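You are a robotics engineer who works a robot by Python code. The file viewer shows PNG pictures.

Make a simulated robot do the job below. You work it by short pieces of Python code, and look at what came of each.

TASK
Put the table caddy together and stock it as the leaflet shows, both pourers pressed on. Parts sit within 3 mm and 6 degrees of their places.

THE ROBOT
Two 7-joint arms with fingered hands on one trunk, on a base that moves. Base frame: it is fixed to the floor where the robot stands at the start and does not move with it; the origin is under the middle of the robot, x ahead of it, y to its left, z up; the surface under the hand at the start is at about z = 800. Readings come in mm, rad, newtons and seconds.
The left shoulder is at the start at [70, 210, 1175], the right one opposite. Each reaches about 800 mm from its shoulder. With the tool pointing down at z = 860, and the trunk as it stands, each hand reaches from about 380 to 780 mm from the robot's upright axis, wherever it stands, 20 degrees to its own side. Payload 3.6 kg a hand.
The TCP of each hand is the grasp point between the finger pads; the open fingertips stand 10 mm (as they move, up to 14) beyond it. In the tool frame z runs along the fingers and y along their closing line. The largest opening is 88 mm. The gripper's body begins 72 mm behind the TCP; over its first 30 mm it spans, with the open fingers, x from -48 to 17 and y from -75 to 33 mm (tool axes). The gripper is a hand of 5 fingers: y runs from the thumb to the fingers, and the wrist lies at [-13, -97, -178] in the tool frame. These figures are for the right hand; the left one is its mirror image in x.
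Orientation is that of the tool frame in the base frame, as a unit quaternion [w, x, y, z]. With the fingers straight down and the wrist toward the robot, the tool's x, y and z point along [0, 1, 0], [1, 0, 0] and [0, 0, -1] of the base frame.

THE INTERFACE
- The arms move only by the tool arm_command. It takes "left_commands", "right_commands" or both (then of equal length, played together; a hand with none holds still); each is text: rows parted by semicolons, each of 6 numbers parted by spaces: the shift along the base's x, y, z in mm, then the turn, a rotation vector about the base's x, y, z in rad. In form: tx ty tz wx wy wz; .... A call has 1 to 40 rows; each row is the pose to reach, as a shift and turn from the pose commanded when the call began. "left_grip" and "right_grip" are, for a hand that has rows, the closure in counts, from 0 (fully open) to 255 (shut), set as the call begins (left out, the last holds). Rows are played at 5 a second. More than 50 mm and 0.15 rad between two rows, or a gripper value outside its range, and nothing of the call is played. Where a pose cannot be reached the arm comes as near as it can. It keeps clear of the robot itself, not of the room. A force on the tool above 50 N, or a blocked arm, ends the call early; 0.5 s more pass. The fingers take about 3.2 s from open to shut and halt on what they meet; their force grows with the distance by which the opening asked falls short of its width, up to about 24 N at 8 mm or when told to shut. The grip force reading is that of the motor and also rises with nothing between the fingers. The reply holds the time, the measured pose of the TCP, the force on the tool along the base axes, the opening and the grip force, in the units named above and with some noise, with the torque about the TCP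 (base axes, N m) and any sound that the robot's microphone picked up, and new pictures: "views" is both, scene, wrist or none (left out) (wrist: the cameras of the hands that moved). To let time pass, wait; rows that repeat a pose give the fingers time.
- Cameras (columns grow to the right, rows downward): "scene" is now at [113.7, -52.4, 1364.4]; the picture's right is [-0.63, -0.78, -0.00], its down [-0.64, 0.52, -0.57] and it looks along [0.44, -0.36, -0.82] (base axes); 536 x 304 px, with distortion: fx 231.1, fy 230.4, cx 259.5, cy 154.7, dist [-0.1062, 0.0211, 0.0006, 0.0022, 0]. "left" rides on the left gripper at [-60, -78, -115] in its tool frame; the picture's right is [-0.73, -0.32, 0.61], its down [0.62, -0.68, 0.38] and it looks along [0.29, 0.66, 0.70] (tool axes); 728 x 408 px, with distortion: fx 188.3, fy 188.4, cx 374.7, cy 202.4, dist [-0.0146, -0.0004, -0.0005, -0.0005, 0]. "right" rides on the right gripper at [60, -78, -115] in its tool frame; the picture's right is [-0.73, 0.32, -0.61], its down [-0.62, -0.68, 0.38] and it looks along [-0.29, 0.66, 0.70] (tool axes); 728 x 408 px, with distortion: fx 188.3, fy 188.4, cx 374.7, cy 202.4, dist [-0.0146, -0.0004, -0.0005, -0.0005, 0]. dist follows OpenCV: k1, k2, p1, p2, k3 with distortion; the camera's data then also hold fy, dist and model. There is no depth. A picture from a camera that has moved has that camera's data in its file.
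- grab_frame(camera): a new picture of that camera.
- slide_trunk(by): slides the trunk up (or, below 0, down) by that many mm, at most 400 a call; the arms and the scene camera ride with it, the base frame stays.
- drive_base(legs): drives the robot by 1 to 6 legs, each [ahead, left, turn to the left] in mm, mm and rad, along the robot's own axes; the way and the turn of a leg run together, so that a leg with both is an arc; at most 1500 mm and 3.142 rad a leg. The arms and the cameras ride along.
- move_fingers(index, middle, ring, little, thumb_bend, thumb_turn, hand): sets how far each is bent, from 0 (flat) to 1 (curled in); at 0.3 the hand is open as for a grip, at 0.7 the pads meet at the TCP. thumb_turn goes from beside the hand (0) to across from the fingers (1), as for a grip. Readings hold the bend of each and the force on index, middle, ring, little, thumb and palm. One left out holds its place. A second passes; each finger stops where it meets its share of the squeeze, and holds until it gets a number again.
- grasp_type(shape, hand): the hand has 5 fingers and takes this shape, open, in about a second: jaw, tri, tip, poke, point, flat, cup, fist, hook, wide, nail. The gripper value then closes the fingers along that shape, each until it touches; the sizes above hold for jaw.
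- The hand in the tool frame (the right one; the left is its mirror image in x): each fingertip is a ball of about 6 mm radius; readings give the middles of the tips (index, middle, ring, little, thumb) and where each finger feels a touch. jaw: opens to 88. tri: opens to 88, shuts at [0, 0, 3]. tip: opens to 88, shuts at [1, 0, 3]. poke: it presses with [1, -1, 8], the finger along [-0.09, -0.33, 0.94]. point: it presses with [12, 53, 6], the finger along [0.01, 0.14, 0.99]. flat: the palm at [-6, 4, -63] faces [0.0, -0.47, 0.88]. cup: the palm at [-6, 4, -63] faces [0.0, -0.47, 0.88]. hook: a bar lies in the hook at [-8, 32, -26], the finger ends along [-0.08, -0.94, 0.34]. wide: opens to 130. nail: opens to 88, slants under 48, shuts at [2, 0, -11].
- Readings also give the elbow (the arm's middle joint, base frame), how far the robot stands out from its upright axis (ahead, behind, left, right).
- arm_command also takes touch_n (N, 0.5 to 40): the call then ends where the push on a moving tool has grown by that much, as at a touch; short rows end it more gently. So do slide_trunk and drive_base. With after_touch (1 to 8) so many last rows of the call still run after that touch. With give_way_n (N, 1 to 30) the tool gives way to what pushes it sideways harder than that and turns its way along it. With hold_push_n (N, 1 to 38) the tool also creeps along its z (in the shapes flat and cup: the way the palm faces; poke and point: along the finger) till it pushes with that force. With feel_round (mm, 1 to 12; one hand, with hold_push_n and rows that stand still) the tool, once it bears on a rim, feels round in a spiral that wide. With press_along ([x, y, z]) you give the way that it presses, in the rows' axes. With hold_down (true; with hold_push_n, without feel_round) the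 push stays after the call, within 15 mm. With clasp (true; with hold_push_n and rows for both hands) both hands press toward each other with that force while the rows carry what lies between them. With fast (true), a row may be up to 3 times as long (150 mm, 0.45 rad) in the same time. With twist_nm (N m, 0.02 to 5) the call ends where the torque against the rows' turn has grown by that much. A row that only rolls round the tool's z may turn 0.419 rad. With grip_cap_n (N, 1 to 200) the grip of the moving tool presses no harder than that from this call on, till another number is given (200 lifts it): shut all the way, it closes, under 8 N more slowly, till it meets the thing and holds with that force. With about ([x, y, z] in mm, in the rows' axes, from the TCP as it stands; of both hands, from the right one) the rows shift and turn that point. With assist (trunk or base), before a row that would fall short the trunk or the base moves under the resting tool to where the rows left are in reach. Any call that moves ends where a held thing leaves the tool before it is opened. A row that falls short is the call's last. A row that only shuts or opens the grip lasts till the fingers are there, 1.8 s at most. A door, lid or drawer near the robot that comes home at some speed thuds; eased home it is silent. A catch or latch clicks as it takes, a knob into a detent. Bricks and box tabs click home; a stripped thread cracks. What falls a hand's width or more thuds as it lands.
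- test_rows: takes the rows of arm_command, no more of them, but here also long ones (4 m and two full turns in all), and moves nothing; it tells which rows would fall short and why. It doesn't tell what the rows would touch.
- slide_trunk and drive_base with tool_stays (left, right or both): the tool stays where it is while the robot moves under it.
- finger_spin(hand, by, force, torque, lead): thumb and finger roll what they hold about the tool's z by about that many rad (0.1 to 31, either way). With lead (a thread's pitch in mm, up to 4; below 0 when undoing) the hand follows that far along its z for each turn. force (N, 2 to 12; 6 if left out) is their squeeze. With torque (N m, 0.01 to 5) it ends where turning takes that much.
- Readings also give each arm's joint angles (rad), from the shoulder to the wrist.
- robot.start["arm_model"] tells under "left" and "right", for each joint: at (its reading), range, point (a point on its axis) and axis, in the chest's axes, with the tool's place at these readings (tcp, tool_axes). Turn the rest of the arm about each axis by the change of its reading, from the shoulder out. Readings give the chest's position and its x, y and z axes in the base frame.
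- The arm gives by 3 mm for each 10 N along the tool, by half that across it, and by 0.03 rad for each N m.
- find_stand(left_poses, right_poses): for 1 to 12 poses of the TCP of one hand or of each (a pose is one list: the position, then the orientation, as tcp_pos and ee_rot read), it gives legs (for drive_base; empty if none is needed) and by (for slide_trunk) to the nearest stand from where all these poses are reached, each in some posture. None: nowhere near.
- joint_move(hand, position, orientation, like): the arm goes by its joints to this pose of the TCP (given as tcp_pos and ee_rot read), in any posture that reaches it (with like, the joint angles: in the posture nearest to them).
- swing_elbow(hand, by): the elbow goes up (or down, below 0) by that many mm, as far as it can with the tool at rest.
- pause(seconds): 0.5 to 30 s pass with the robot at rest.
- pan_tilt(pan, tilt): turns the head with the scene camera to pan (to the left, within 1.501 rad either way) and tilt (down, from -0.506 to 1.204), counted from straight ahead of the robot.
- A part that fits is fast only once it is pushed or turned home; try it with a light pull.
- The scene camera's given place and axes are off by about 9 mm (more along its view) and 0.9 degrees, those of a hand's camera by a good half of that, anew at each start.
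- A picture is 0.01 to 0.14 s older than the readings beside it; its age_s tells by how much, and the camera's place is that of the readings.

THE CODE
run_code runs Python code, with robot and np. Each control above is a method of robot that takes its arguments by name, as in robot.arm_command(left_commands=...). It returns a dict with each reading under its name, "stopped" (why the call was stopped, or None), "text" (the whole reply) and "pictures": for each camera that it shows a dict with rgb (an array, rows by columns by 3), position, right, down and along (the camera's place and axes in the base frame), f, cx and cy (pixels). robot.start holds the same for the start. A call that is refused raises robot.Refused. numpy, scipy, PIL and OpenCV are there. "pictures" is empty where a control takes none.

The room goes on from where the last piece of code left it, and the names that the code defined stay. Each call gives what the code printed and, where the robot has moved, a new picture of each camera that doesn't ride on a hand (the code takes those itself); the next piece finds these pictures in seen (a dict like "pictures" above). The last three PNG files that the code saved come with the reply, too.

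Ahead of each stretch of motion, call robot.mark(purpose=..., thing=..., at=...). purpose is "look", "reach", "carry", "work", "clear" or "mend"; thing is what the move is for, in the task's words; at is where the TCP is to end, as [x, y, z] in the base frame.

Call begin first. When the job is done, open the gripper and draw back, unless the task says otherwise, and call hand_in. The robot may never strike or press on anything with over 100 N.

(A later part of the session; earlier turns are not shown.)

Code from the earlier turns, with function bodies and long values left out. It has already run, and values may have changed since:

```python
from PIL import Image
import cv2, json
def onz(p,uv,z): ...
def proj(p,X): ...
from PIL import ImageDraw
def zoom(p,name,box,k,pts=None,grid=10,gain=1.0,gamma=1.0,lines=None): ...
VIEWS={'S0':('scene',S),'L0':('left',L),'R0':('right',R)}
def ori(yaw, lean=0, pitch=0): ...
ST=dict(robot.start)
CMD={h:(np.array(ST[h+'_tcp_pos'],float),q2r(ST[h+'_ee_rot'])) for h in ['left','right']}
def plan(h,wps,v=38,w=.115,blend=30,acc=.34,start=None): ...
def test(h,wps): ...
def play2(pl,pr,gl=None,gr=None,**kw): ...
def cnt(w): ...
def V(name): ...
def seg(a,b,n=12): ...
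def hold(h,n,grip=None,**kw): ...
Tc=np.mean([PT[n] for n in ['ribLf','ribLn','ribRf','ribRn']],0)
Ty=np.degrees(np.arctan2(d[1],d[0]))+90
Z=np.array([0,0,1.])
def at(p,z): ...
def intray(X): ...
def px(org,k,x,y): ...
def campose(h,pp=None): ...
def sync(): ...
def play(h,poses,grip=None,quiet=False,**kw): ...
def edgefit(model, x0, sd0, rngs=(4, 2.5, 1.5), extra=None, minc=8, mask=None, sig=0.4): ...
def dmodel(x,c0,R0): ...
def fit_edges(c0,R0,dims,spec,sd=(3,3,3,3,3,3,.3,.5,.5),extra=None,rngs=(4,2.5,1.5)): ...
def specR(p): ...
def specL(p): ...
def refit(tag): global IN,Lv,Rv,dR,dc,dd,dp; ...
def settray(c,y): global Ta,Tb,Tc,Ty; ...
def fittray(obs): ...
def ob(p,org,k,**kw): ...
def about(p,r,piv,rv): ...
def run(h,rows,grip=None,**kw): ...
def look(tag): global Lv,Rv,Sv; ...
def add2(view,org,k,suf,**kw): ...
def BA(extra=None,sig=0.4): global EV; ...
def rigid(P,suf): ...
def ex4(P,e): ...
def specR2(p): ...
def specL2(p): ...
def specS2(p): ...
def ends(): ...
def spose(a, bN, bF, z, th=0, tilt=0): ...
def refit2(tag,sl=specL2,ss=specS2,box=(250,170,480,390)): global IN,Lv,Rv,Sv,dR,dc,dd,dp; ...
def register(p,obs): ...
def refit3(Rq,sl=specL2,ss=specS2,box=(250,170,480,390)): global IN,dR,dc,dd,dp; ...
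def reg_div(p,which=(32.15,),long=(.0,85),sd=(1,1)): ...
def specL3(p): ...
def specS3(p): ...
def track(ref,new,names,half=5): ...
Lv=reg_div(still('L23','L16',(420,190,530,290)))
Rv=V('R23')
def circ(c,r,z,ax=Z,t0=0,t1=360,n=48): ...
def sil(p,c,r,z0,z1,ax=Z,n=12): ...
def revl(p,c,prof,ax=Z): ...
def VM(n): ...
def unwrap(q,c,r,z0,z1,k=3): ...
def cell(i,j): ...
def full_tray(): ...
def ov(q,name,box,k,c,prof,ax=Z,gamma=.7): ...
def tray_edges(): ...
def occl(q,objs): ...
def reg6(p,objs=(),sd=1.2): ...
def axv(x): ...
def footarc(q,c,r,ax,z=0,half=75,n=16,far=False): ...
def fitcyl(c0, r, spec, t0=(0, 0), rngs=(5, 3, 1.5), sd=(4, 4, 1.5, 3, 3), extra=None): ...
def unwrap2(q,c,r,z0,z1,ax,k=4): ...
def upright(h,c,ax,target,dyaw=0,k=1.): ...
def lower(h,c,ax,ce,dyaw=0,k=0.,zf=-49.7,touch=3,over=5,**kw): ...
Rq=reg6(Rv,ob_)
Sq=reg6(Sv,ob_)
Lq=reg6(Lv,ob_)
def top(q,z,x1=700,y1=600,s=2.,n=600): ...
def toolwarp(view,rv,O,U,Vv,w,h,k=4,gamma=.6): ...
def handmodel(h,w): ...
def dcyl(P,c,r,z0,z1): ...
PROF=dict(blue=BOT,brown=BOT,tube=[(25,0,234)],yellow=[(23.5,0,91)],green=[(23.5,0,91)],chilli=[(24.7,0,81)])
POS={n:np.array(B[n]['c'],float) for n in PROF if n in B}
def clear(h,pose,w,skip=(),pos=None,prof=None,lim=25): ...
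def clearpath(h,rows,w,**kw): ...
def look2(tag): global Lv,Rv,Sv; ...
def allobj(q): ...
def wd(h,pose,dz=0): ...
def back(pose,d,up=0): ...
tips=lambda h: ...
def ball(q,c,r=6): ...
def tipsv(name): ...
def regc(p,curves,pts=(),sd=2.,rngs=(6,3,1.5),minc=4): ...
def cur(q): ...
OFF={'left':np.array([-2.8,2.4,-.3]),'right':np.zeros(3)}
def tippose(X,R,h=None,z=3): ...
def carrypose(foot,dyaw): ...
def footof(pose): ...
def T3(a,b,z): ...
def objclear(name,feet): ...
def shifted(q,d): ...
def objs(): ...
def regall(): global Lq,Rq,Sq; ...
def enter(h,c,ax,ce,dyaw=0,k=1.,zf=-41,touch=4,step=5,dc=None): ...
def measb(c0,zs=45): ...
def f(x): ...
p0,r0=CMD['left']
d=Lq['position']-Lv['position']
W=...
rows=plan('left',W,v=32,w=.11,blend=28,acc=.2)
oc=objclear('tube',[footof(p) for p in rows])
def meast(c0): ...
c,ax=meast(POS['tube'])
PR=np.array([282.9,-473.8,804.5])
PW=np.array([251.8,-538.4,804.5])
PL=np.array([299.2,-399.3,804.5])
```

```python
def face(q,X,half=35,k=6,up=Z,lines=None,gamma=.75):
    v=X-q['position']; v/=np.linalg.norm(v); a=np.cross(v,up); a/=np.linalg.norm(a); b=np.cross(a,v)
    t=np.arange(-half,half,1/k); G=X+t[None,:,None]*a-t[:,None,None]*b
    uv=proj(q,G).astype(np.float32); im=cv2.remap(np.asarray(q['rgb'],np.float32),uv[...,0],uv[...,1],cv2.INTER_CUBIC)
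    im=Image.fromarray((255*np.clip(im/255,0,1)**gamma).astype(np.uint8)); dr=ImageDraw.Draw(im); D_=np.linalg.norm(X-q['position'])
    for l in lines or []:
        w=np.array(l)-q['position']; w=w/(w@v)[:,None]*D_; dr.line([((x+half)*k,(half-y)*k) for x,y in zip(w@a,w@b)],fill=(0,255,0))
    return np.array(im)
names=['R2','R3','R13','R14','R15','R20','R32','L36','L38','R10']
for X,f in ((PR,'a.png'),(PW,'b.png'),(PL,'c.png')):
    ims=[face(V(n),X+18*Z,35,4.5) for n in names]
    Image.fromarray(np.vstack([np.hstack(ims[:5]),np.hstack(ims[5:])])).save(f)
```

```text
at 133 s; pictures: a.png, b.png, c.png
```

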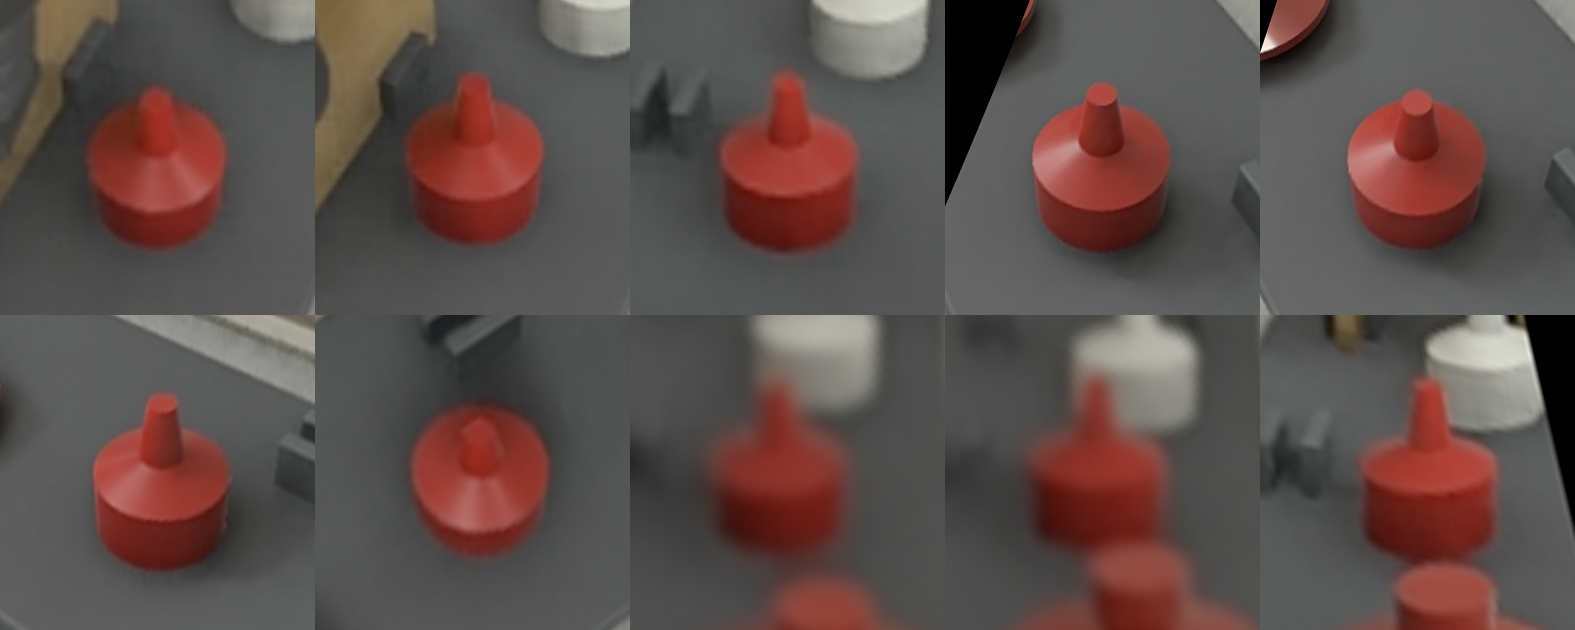

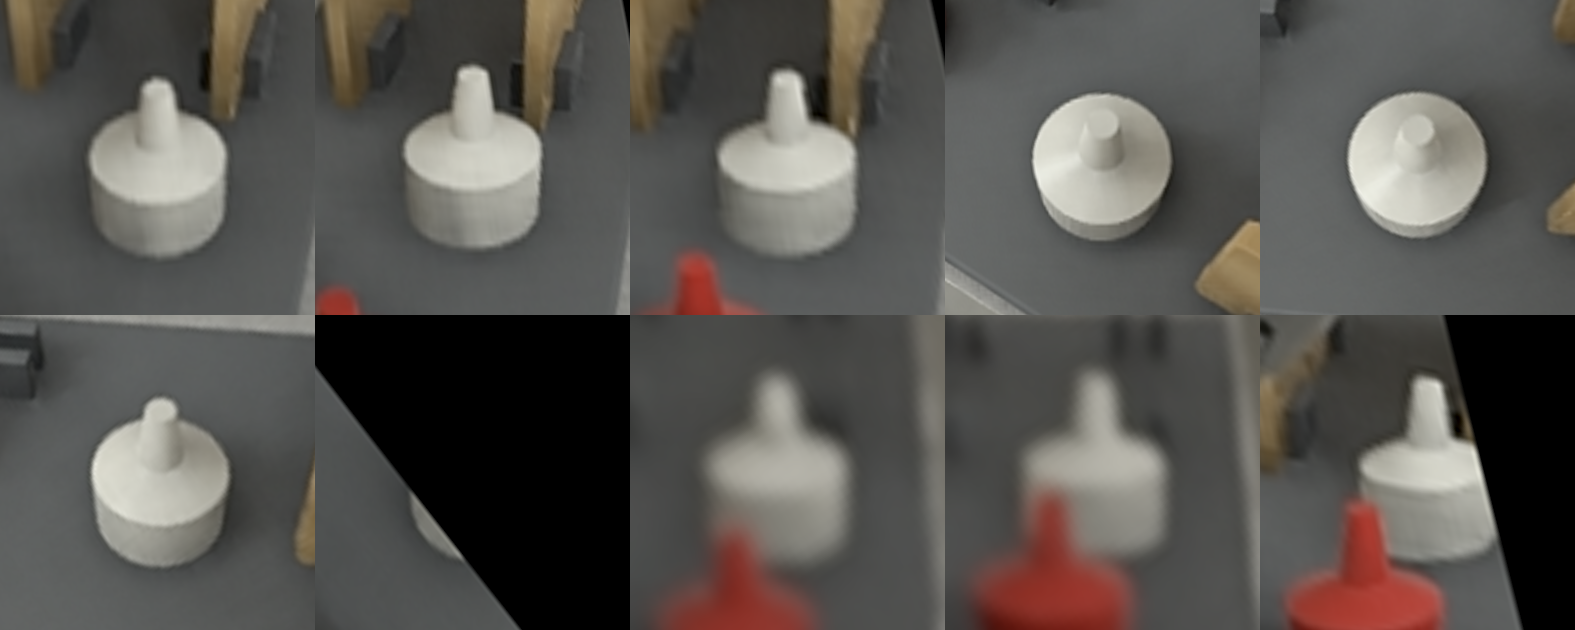

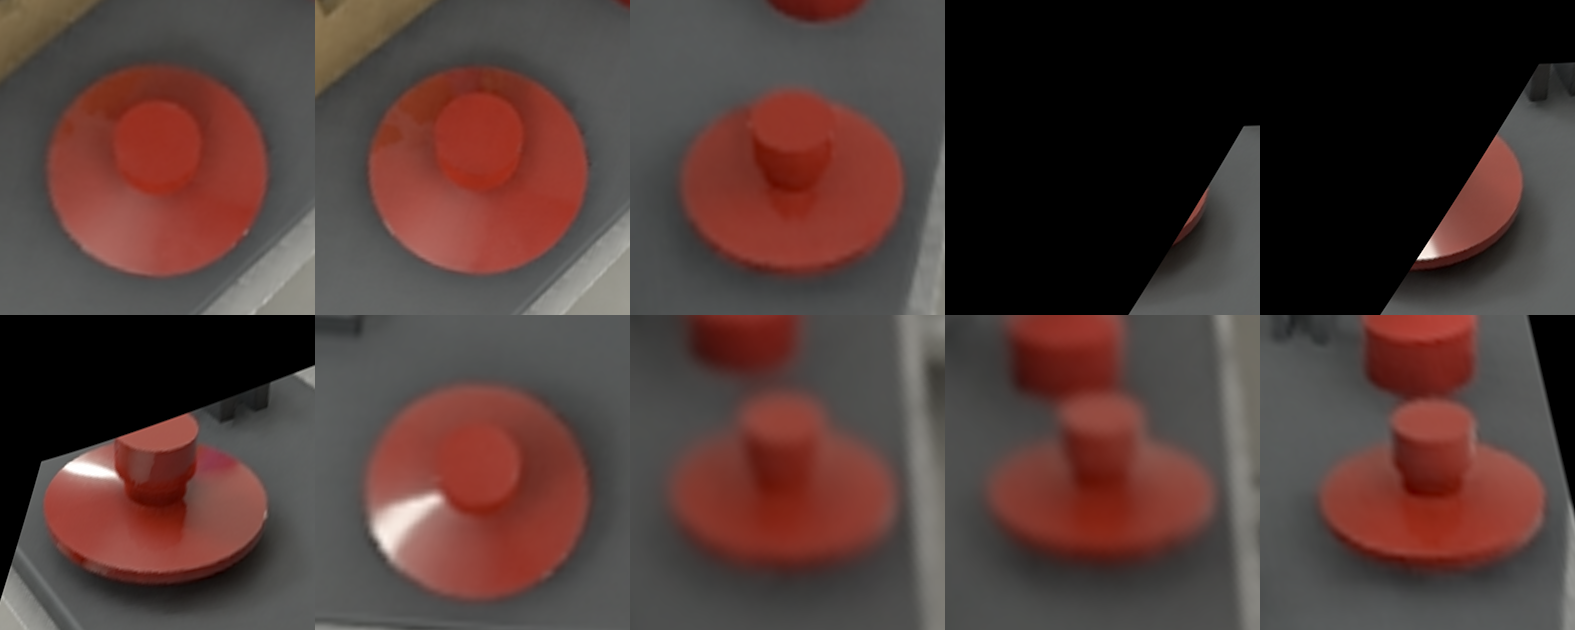

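```python
def pcurves(q,c,ax,r=15,h=17,H=38,rt=3.4):
    return [footarc(q,c,r,ax,0,65),footarc(q,c,r,ax,h,70),circ(c,r,h,ax)[::2]]+sil(q,c,r,2,h-1,ax,6)+[footarc(q,c,rt,ax,H,70,far=True)]
for X,nm in ((PR,['R2','R3','R13','R14','R15','R20','R10','R32']),(PW,['R2','R3','R13','R14','R15','R20'])):
    qs=[V(n) for n in nm]
    def model(x):
        o=[]
        for i,q in enumerate(qs): o+=[(q,l) for l in pcurves(q,x[:3]+x[7+3*i:10+3*i],Z,*x[3:7])]
        return o
    x,s,res=edgefit(model,np.r_[X,15,17,38,3.4,np.zeros(3*len(qs))],np.r_[3,3,1,1,2,2,.5,np.ones(3*len(qs))*.9],rngs=(2.5,1.5),minc=5)
    print(x[:7],s[:7]); print(x[7:].reshape(-1,3).round(1).tolist())
    X[:]=x[:3]
qs=[V(n) for n in ['R2','R3','R13','R10','R32','R20']]
def lcurves(q,c,ax,r=24.5,h=9.5,H=30,rk=9): return [circ(c,r,h,ax)[::2],footarc(q,c,rk,ax,H,80,far=True),footarc(q,c,rk,ax,H,80)]
def model(x):
    o=[]
    for i,q in enumerate(qs): o+=[(q,l) for l in lcurves(q,at(x,804.5)+x[6+3*i:9+3*i],Z,*x[2:6])]
    return o
x,s,res=edgefit(model,np.r_[PL[:2],24.5,10,30,9,np.zeros(3*len(qs))],np.r_[3,3,1,2,2,.5,np.ones(3*len(qs))*.9],rngs=(2,1.2),minc=3)
print(x[:6],s[:6],x[6:].reshape(-1,3).round(1).tolist()); xl=x
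ims=[face(q,PL+18*Z,35,6,lines=lcurves(q,at(x,804.5)+x[6+3*i:9+3*i],Z,*x[2:6])) for i,q in enumerate(qs)]
Image.fromarray(np.vstack([np.hstack(ims[:3]),np.hstack(ims[3:])])).save('c.png')
zoom(V('R32'),'a.png',(325,270,445,408),7,gamma=.9); Image.open('a.png').rotate(90,expand=True).save('a.png')
```

```text
[ 282.38 -474.49  806.84   14.96   16.64   36.06    3.04] [0.34 0.38 0.48 0.05 0.16 0.27 0.15]
[[0.8, 0.2, -0.0], [0.3, -0.7, 0.4], [0.3, -0.1, -0.2], [-0.0, 0.6, 0.7], [0.1, 0.7, 0.6], [0.3, -0.2, 0.0], [-1.3, 0.1, 0.3], [-0.4, -0.7, 0.1]]
[ 251.79 -538.84  806.5    15.18   16.58   35.81    3.14] [0.38 0.48 0.57 0.07 0.21 0.31 0.15]
[[-0.1, -0.1, -0.2], [-0.2, -0.9, 0.8], [0.1, -0.1, 0.0], [-0.2, 0.6, 0.5], [-0.1, 0.6, 0.4], [0.5, -0.2, 0.1]]
[ 298.36 -399.45   24.89   11.03   30.38    9.04] [0.39 0.43 0.1  0.61 0.56 0.07] [[0.8, 0.4, 0.3], [0.3, -0.6, 0.1], [0.0, 0.2, -0.1], [-0.8, 0.1, 0.2], [-0.7, -0.2, -0.1], [0.2, 0.1, -0.2]]
at 133 s; pictures: c.png, a.png
```

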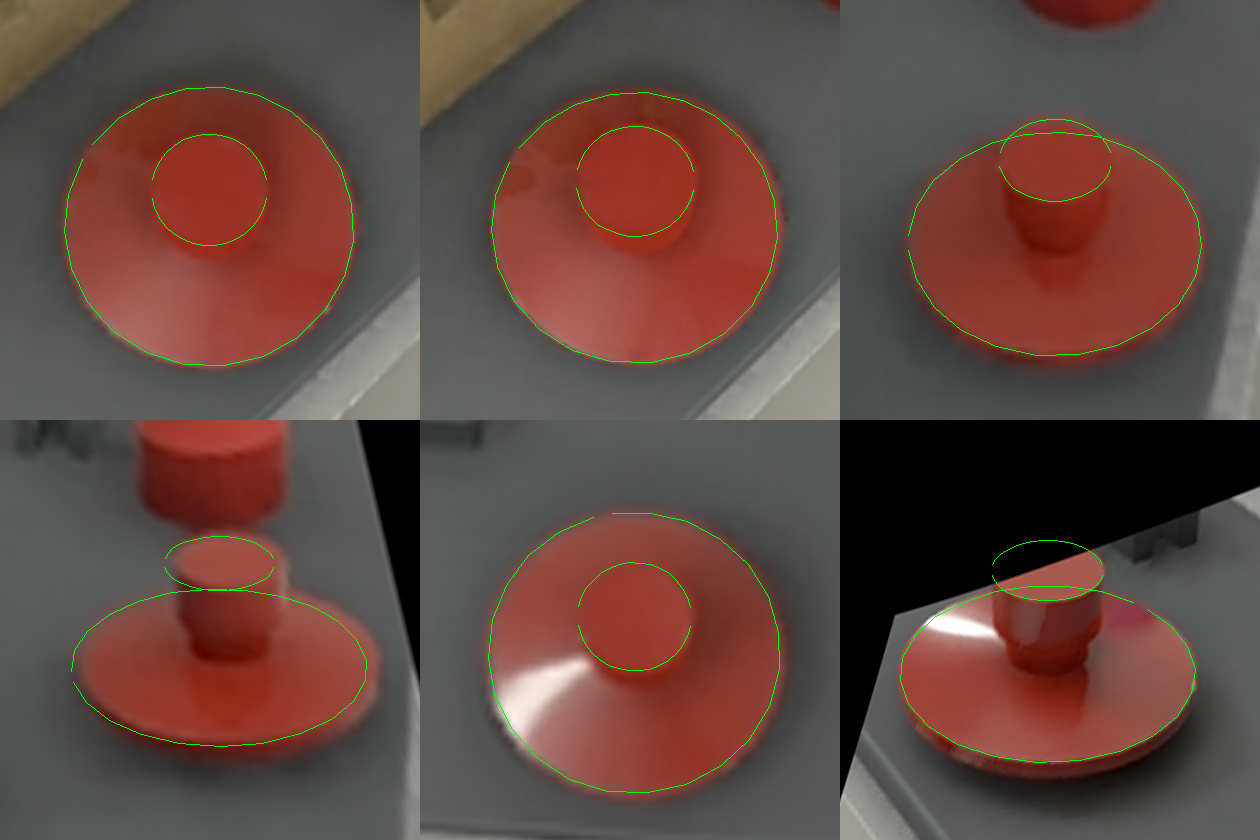

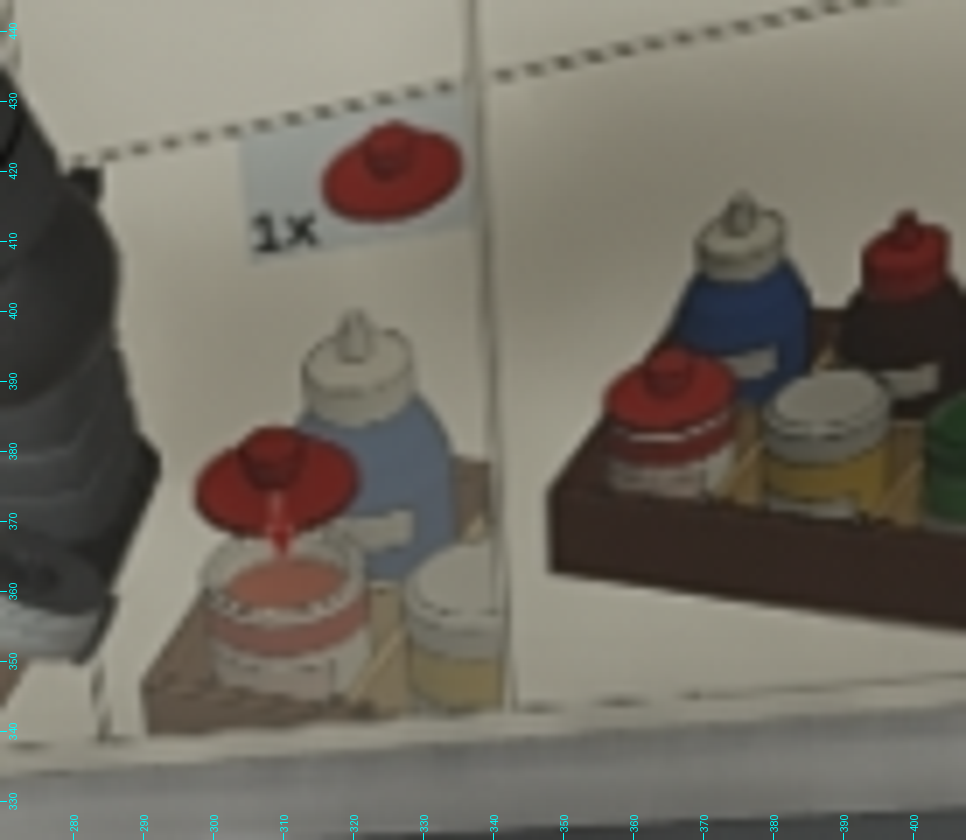

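```python
POS['tube']=T3(31.3,-64.3,Tc[2]-49.7)
POU=[(15,0,17),(10,17,20),(5,20,36.5)]
POS['red']=at(PR,806.3); POS['white']=at(PW,806.3); PROF['red']=PROF['white']=POU
POS['lid']=at(xl,806); PROF['lid']=[(25,0,10),(16,10,14),(9,14,29)]
q=V('S32')
for i,p in enumerate([(930,476),(1062,457),(1150,444),(1173,483)]):
    POS['h%d'%i]=at(onz(q,px((0,0),3,*p),813),806); PROF['h%d'%i]=[(12,0,15)]
print(POS['h0'],POS['h1'],onz(V('R32'),px((0,0),2,616,495),813),onz(V('R32'),px((0,0),2,622,716),813))
for ry in (-10,0,10,20,30):
  for lean in (10,15,20,25):
    R_=ori(Ty+ry,lean)
    print(ry,lean,clear('right',tippose(POS['brown']+(103+10.5)*Z,R_),42,skip=['brown']),clear('right',tippose(POS['red']+10.5*Z,R_),44,skip=['red']))
```

```text
[ 354.52 -376.94  806.  ] [ 305.18 -507.25  806.  ] [ 354.94 -377.87  813.  ] [ 306.72 -511.57  813.  ]
-10 10 {'tube': (2.7, 'little')} {'h1': (-6.8, 'middle')}
-10 15 {'tube': (7.7, 'little')} {'h1': (-6.7, 'middle')}
-10 20 {'tube': (12.9, 'little')} {'h1': (-6.6, 'middle')}
-10 25 {'tube': (18.1, 'little')} {'h1': (-6.4, 'middle')}
0 10 {'tube': (4.3, 'little')} {'h1': (-3.7, 'middle')}
0 15 {'tube': (9.5, 'little')} {'h1': (-3.5, 'middle')}
0 20 {'tube': (14.9, 'little')} {'h1': (-3.4, 'middle')}
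0 25 {'tube': (20.4, 'little')} {'h1': (-3.1, 'middle')}
10 10 {'tube': (4.2, 'little')} {'h1': (0.7, 'middle')}
10 15 {'tube': (9.5, 'little')} {'h1': (0.9, 'middle')}
10 20 {'tube': (15.0, 'little')} {'h1': (1.1, 'middle')}
10 25 {'tube': (20.6, 'little')} {'h1': (1.3, 'middle')}
20 10 {'tube': (3.2, 'palm')} {'h1': (5.6, 'middle')}
20 15 {'tube': (10.0, 'little')} {'h1': (5.8, 'middle')}
20 20 {'tube': (15.0, 'little')} {'h1': (6.0, 'middle')}
20 25 {'tube': (20.3, 'little')} {'h1': (6.2, 'middle')}
30 10 {'tube': (-1.1, 'palm')} {'h1': (10.7, 'middle')}
30 15 {'tube': (8.3, 'palm')} {'h1': (10.8, 'middle')}
30 20 {'tube': (15.7, 'little')} {'h1': (11.0, 'middle')}
30 25 {'blue': (23.8, 'index'), 'tube': (20.4, 'little')} {'h1': (11.2, 'middle')}
at 133 s; pictures: none, as the robot has not moved
```

```python
POS['h1']=np.array([306.5,-511,806.])
RP=ori(Ty+22,16); gP=tippose(POS['red']+10.5*Z,RP)
sync(); p0,r0=CMD['left']
park=(T3(100,188,975),ori(-80))
pl=plan('left',[(p0+52*Z,r0),(at(p0*.6+park[0]*.4,1075),r0),park],blend=25,acc=.3)
pr=plan('right',[back(gP,0,100),back(gP,0,42)],v=22,w=.075,blend=30)
print(len(pl),len(pr),clearpath('left',pl[2:],66),clearpath('right',pr,50))
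assert test('left',pl).startswith('every') and test('right',pr+[gP]).startswith('every')
robot.mark(purpose='clear',thing='chopstick tube',at=list(map(float,park[0])))
hold('left',1,grip=cnt(66),quiet=True)
robot.mark(purpose='reach',thing='red pourer',at=list(map(float,gP[0])))
play2(pl,pr,cnt(66),cnt(44)); sync()
look2('44')
zoom(Rv,'r.png',(200,100,520,380),3.5,gamma=.7,lines=allobj(Rv))
zoom(Lv,'l.png',(300,0,728,408),2.5,grid=50,gamma=.7,lines=allobj(shifted(Lv,OFF['left'])))
```

```text
12 13 {} {'red': (23.7, 'index', 12)}
left t 138.3 pos [613.  -16.9 974.3] yaw/lean/pitch [-80.24   0.01   0.11] F [0.1, -0.2, 1.1] T [0.0, -0.01, -0.02] w 68.3 ff [0.0, 0.0, 0.0, 0.0, 0.1, 0.0] elbow [421.0, 299.1, 1215.1] stopped None
right t 138.3 pos [ 279.3 -474.4  862.6] yaw/lean/pitch [-1.05 15.69 -0.1 ] F [0.0, 0.1, 0.7] T [-0.01, -0.03, -0.03] w 43.5 ff [0.1, 0.0, 0.0, 0.0, 0.0, 0.1] elbow [-74.2, -523.3, 1152.3] stopped None
at 138 s; pictures: scene, r.png, l.png
```

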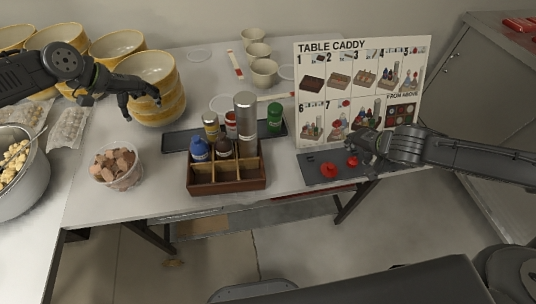

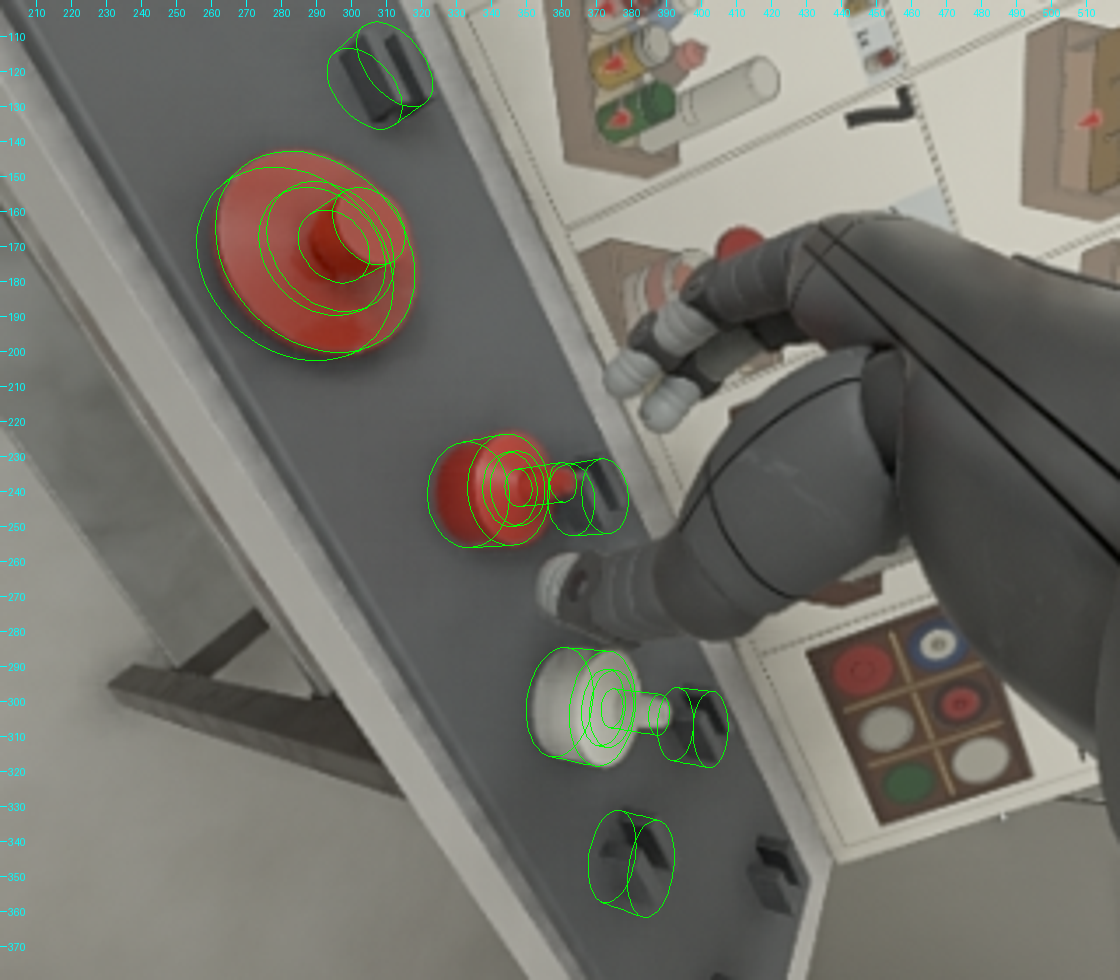

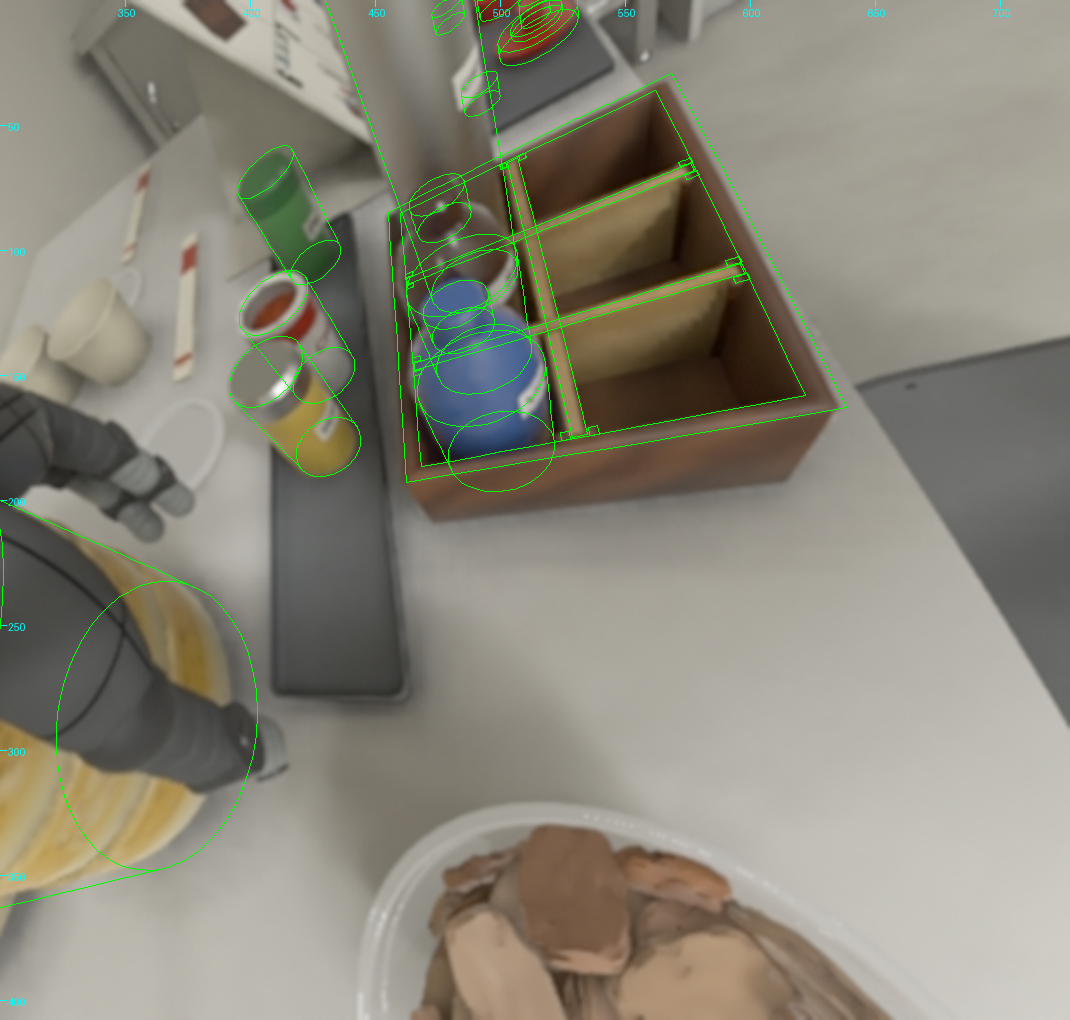

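```python
PP=dict(r=15.05,h=16.8,H=36.2,rt=3.1)
def matcur(names):
    def f(q):
        o=[]
        for n in names:
            o+=lcurves(q,POS[n],Z,24.9,9.5,28.9,9.05) if n=='lid' else pcurves(q,POS[n],Z,**PP)
        return o
    return f
def intool(h,X,d): return CMD[h][1].inv().apply(X-CMD[h][0]-d)
def syncv():
    CMD['right']=campose('right',VIEWS[[k for k in VIEWS if k[0]=='R'][-1]][1]); CMD['left']=campose('left',VIEWS[[k for k in VIEWS if k[0]=='L'][-1]][1])
syncv()
q2=regc(Rv,matcur(['red','white','lid']),rngs=(3,1.5)); d=q2['position']-Rv['position']; OFF['right']=d
g=tippose(POS['red']+10.5*Z,RP,'right'); print(g[0]-CMD['right'][0])
run('right',plan('right',[back(g,0,14),g],v=18,acc=.4,blend=10),grip=cnt(42))
look2('45'); syncv()
q2=regc(Rv,matcur(['red','white','lid']),rngs=(3,1.5)); d=q2['position']-Rv['position']
print('skirt middle in tool',intool('right',POS['red']+10.5*Z,d),ST['right_fingertips'])
zoom(q2,'r.png',(280,160,460,320),6,gamma=.7,lines=[proj(q2,l) for l in matcur(['red'])(q2)])
```

```text
cam really at + [-0.26  0.35 -1.36] sd [0.36 0.35 0.29] [(16, 0.38), (16, 0.26), (24, 0.01), (6, -0.14), (6, 0.12), (5, -0.11), (16, 0.24), (16, -0.07), (23, -0.11), (6, -0.06), (6, -0.05), (16, 0.15), (24, -0.26), (16, 0.24), (16, -0.35)]
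[  1.64   0.04 -41.44]
right t 139.6 pos [ 283.55 -474.04  821.89] ypl [-1.73 16.38  0.06] F [-0.4, -0.4, -0.8] None T [0.02, -0.02, 0.01] w 42.4 ff [0.0, 0.0, 0.0, 0.0, 0.0, 0.0] elbow [-56.2, -524.0, 1136.6] stopped None
cam really at + [-0.76  0.02 -0.77] sd [0.29 0.31 0.25] [(16, 0.38), (2, 0.2), (2, 0.32), (3, -0.03), (1, -0.54), (0, None), (16, 0.23), (16, 0.04), (22, -0.04), (6, 0.09), (6, -0.05), (16, 0.27), (21, -0.17), (16, 0.15), (16, -0.16)]
skirt middle in tool [ 0.76 -0.39  4.28] [[6.7, 27.1, 3.2], [-7.3, 27.3, 3.1], [-20.3, -6.6, -46.3], [-31.3, -6.8, -50.7], [0.8, -28.2, 3.6]]
at 140 s; pictures: scene, r.png
```

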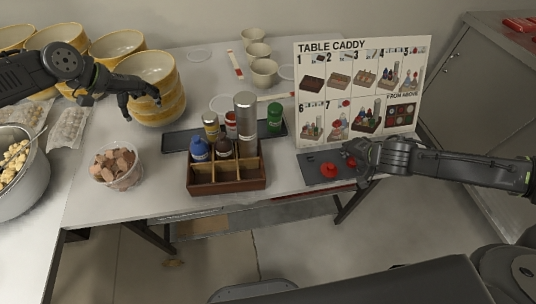

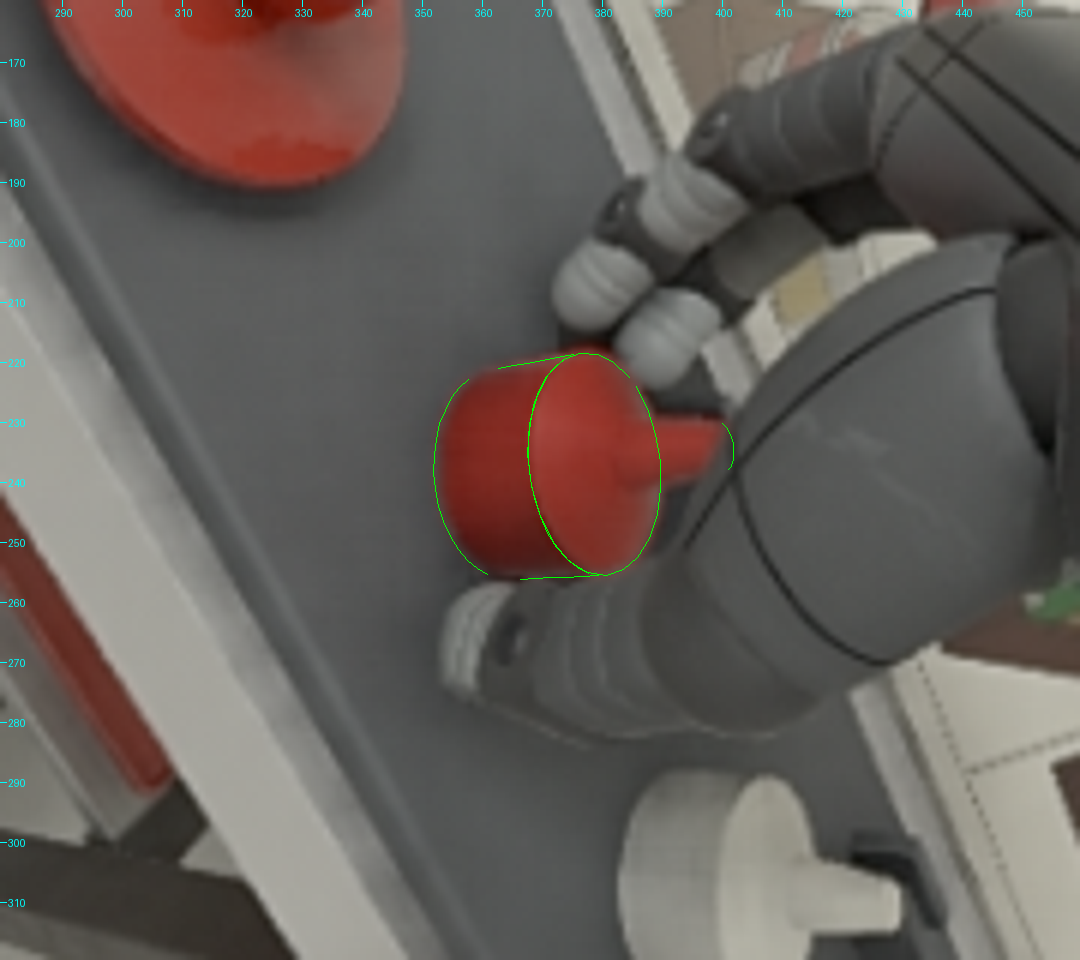

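```python
OFF['right']=d
g=tippose(POS['red']+10*Z,CMD['right'][1],'right')
play('right',[g,g,g,g],grip=255,grip_cap_n=15)
look2('46'); syncv(); print(ST['right_fingertips'],ST['right_finger forces'],ST['right_grip_width'])
q2=regc(Rv,matcur(['white','lid']),rngs=(3,1.5)); d=q2['position']-Rv['position']
def fitpou(views,c0,t0=(0,0),sd=(2,2,1.5,3,3),rngs=(3,2,1.2),extra=None):
    def model(x):
        o=[]
        for q,idx in views: cv=pcurves(q,x[:3],axv(x[3:5]),**PP); cv[2]=footarc(q,x[:3],PP['r'],axv(x[3:5]),PP['h'],70,far=True); cv+=[seg(a[0],b[-1],6) for a,b in zip(sil(q,x[:3],4.75,25,26,axv(x[3:5])),sil(q,x[:3],3.6,33,34,axv(x[3:5])))]; o+=[(q,cv[i]) for i in idx]
        return o
    x,s,res=edgefit(model,np.r_[c0,t0],np.array(sd),rngs=rngs,minc=4,extra=extra)
    print('pourer',intray(x[:3]),'tilt',x[3:],'sd',s,res); return x[:3],axv(x[3:5])
c,ax=fitpou([(q2,(0,1,2,6,7))],POS['red'],sd=(2,2,.3,3,3)); print(c-POS['red'])
zoom(q2,'r.png',(280,160,460,320),6,gamma=.7,lines=[proj(q2,l) for l in pcurves(q2,c,ax,**PP)])
```

```text
right t 140.9 pos [ 281.67 -474.7   821.21] ypl [-1.97 16.5   0.16] F [-0.2, 0.7, 1.7] [0.09, -0.02, 1.47] T [0.04, -0.05, -0.04] w 24.1 ff [3.0, 0.1, 0.0, 0.1, 0.8, 0.0] elbow [-55.5, -525.2, 1134.2] stopped None
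[[6.9, 15.7, 4.0], [-6.8, 18.1, 2.9], [-20.3, -6.6, -46.3], [-31.3, -6.8, -50.7], [-1.2, -22.4, 2.6]] [3.0, 0.1, 0.0, 0.1, 0.8, 0.0] 24.1
cam really at + [ 0.4   1.14 -1.22] sd [0.29 0.31 0.24] [(16, 0.24), (16, 0.08), (22, -0.04), (6, 0.05), (6, -0.03), (16, 0.17), (21, -0.11), (16, 0.16), (16, -0.09)]
pourer [ -22.47 -363.1   -49.62] tilt [-0.18 -0.35] sd [0.72 0.62 0.3  2.7  2.73] [(14, -0.02), (0, None), (0, None), (0, None), (0, None)]
[-1.34 -1.03 -0.  ]
at 141 s; pictures: scene, r.png
```

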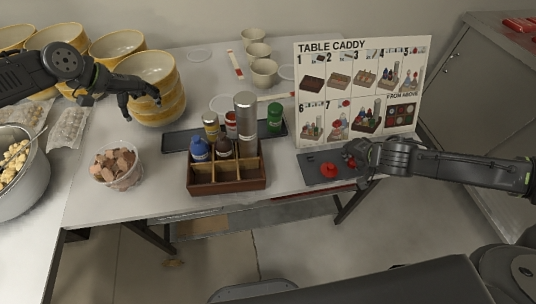

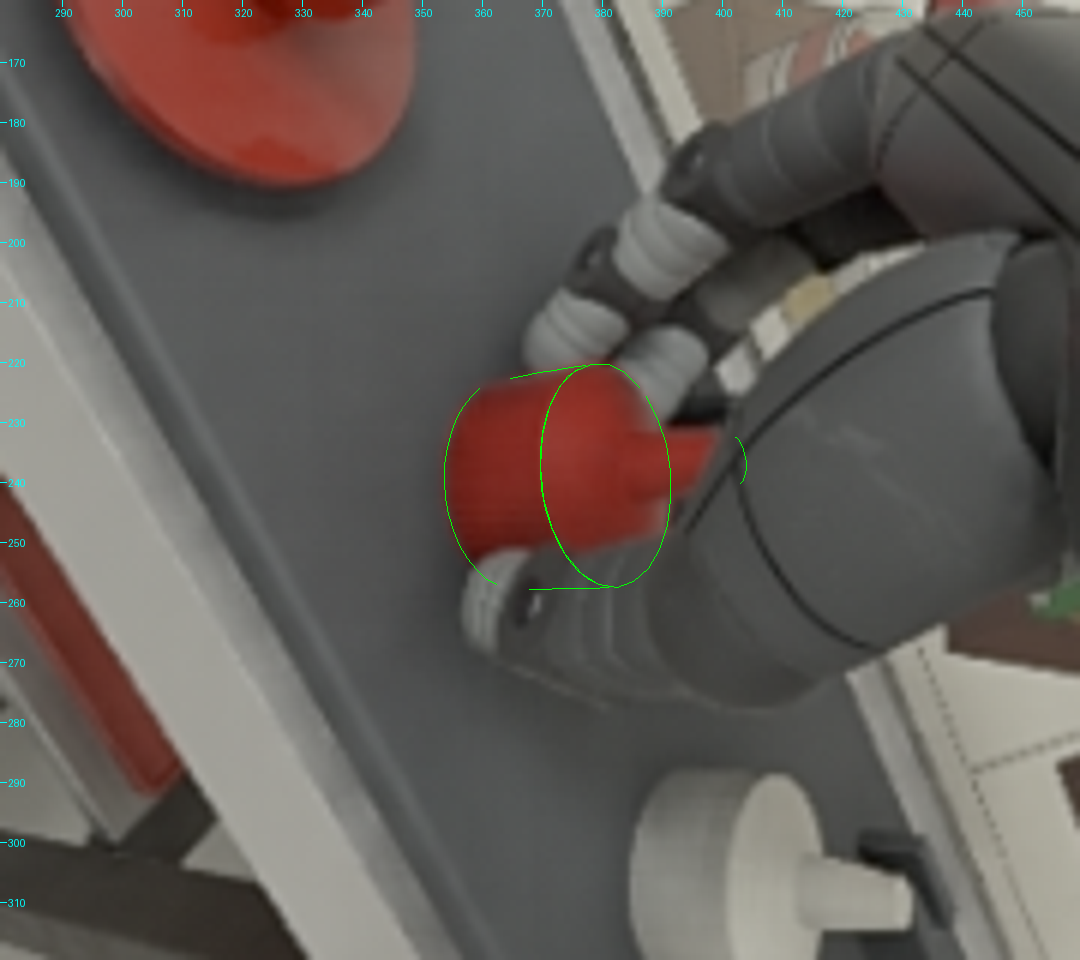

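```python
look2('47'); syncv(); print(ST['time'],ST['right_fingertips'],ST['right_finger forces'],ST['right_grip_width'],ST['right_wrist_force'],ST['right_finger_force'])
r=robot.grab_frame(camera='right'); print([l for l in r['text'].split('\n') if 'touch' in l])
q2=regc(Rv,matcur(['white','lid']),rngs=(3,1.5)); d=q2['position']-Rv['position']
zoom(q2,'r.png',(280,160,460,320),6,gamma=.7,lines=[proj(q2,l) for l in pcurves(q2,c,ax,**PP)])
```

```text
140.9 [[6.9, 15.7, 4.0], [-6.8, 18.1, 2.9], [-20.3, -6.6, -46.3], [-31.3, -6.8, -50.7], [-1.2, -22.4, 2.6]] [3.0, 0.1, 0.0, 0.1, 0.8, 0.0] 24.1 [-0.2, 0.7, 1.7] 10.4
[]
cam really at + [ 0.42  1.14 -1.22] sd [0.29 0.31 0.24] [(16, 0.24), (16, 0.08), (22, -0.03), (6, 0.06), (6, -0.01), (16, 0.15), (21, -0.12), (16, 0.15), (16, -0.11)]
at 141 s; pictures: r.png
```

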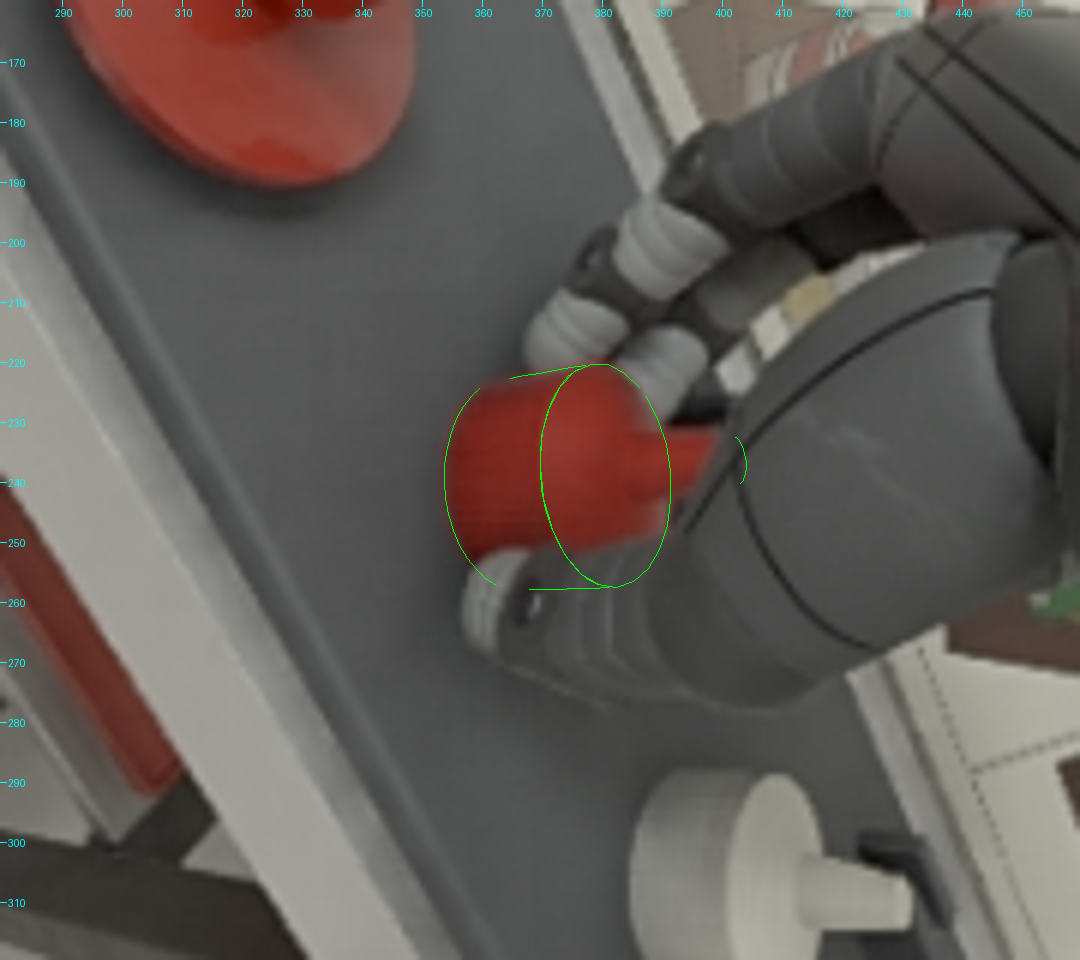

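```python
r=hold('right',3)
look2('47'); syncv(); print(ST['time'],ST['right_fingertips'],ST['right_finger forces'],ST['right_grip_width'],ST['right_wrist_force'],ST['right_finger_force'],ST['right_touch'])
q2=regc(Rv,matcur(['white','lid']),rngs=(3,1.5)); d=q2['position']-Rv['position']
zoom(q2,'r.png',(280,160,460,320),6,gamma=.7,lines=[proj(q2,l) for l in pcurves(q2,c,ax,**PP)])
```

```text
right t 142.0 pos [ 281.39 -474.81  820.65] ypl [-1.96 16.5   0.12] F [0.6, -0.6, 1.4] [0.21, -0.12, 1.43] T [-0.01, -0.03, 0.01] w 22.4 ff [5.1, 5.6, 0.0, 0.1, 9.8, 0.0] elbow [-55.5, -525.2, 1134.2] stopped None
142.0 [[6.3, 15.5, 3.2], [-7.3, 16.8, 2.9], [-20.9, -7.1, -53.0], [-30.4, -5.7, -57.1], [-0.1, -18.8, 3.4]] [5.1, 5.6, 0.0, 0.1, 9.8, 0.0] 22.4 [0.6, -0.6, 1.4] 10.0 [[7.3, 12.5, 4.7], [-7.6, 13.1, 2.5], None, None, [-1.2, -15.6, 2.4]]
cam really at + [ 0.46  1.03 -1.16] sd [0.29 0.31 0.23] [(16, 0.27), (16, 0.02), (22, -0.09), (6, -0.16), (6, -0.03), (16, 0.11), (21, -0.1), (16, 0.19), (16, -0.04)]
at 142 s; pictures: scene, r.png
```

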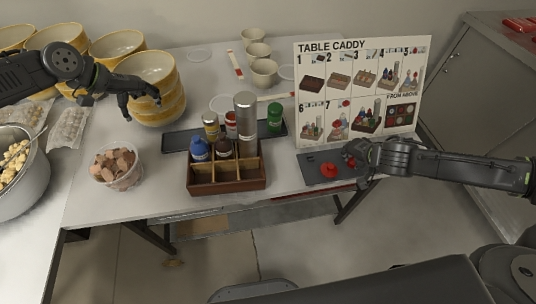

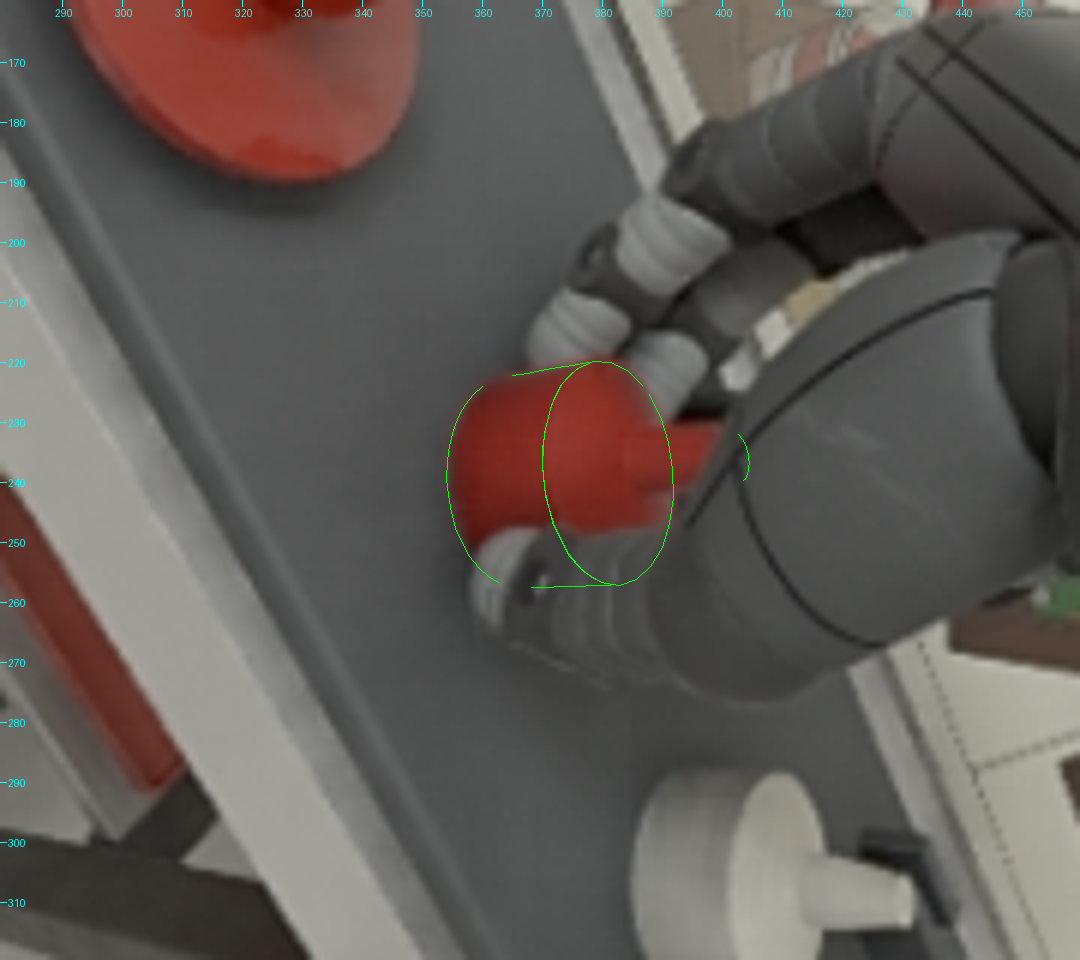

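```python
p0,r0=CMD['right']; ptrue=p0+d; c0=c+[.6,0,0]; OFF['right']=d
nb=intray(POS['brown'])
W=[carrypose(c0+45*Z,0),carrypose(T3(-45,-270,915),3),carrypose(T3(-68,-100,940),0),carrypose(T3(-40,-10,942),-4),carrypose(T3(nb[0]-4,nb[1],942),0),carrypose(T3(nb[0],nb[1],932),0)]
rows=plan('right',W,v=38,w=.11,blend=36,acc=.25)
cp=clearpath('right',[(p+d,r) for p,r in rows],24,skip=['red']); oc=objclear('red',[footof(p) for p in rows])
print(len(rows),cp,oc,min(wd('right',p) for p in rows),test('right',rows))
```

```text
17 {'h1': (12.1, 'middle', 0), 'tube': (11.5, 'little', 15), 'brown': (11.8, 'index', 16)} {'h1': (16.3, 0), 'brown': (7.8, 16), 'tube': (24.0, 15)} 245.28787444974486 every row is in reach
right fingertips at the last pose, as now bent (base frame): [[493.0, -157.0, 940.0], [494.0, -170.0, 944.0], [470.0, -167.0, 1001.0], [470.0, -175.0, 1008.0], [458.0, -162.0, 942.0]]
at 142 s; pictures: scene
```

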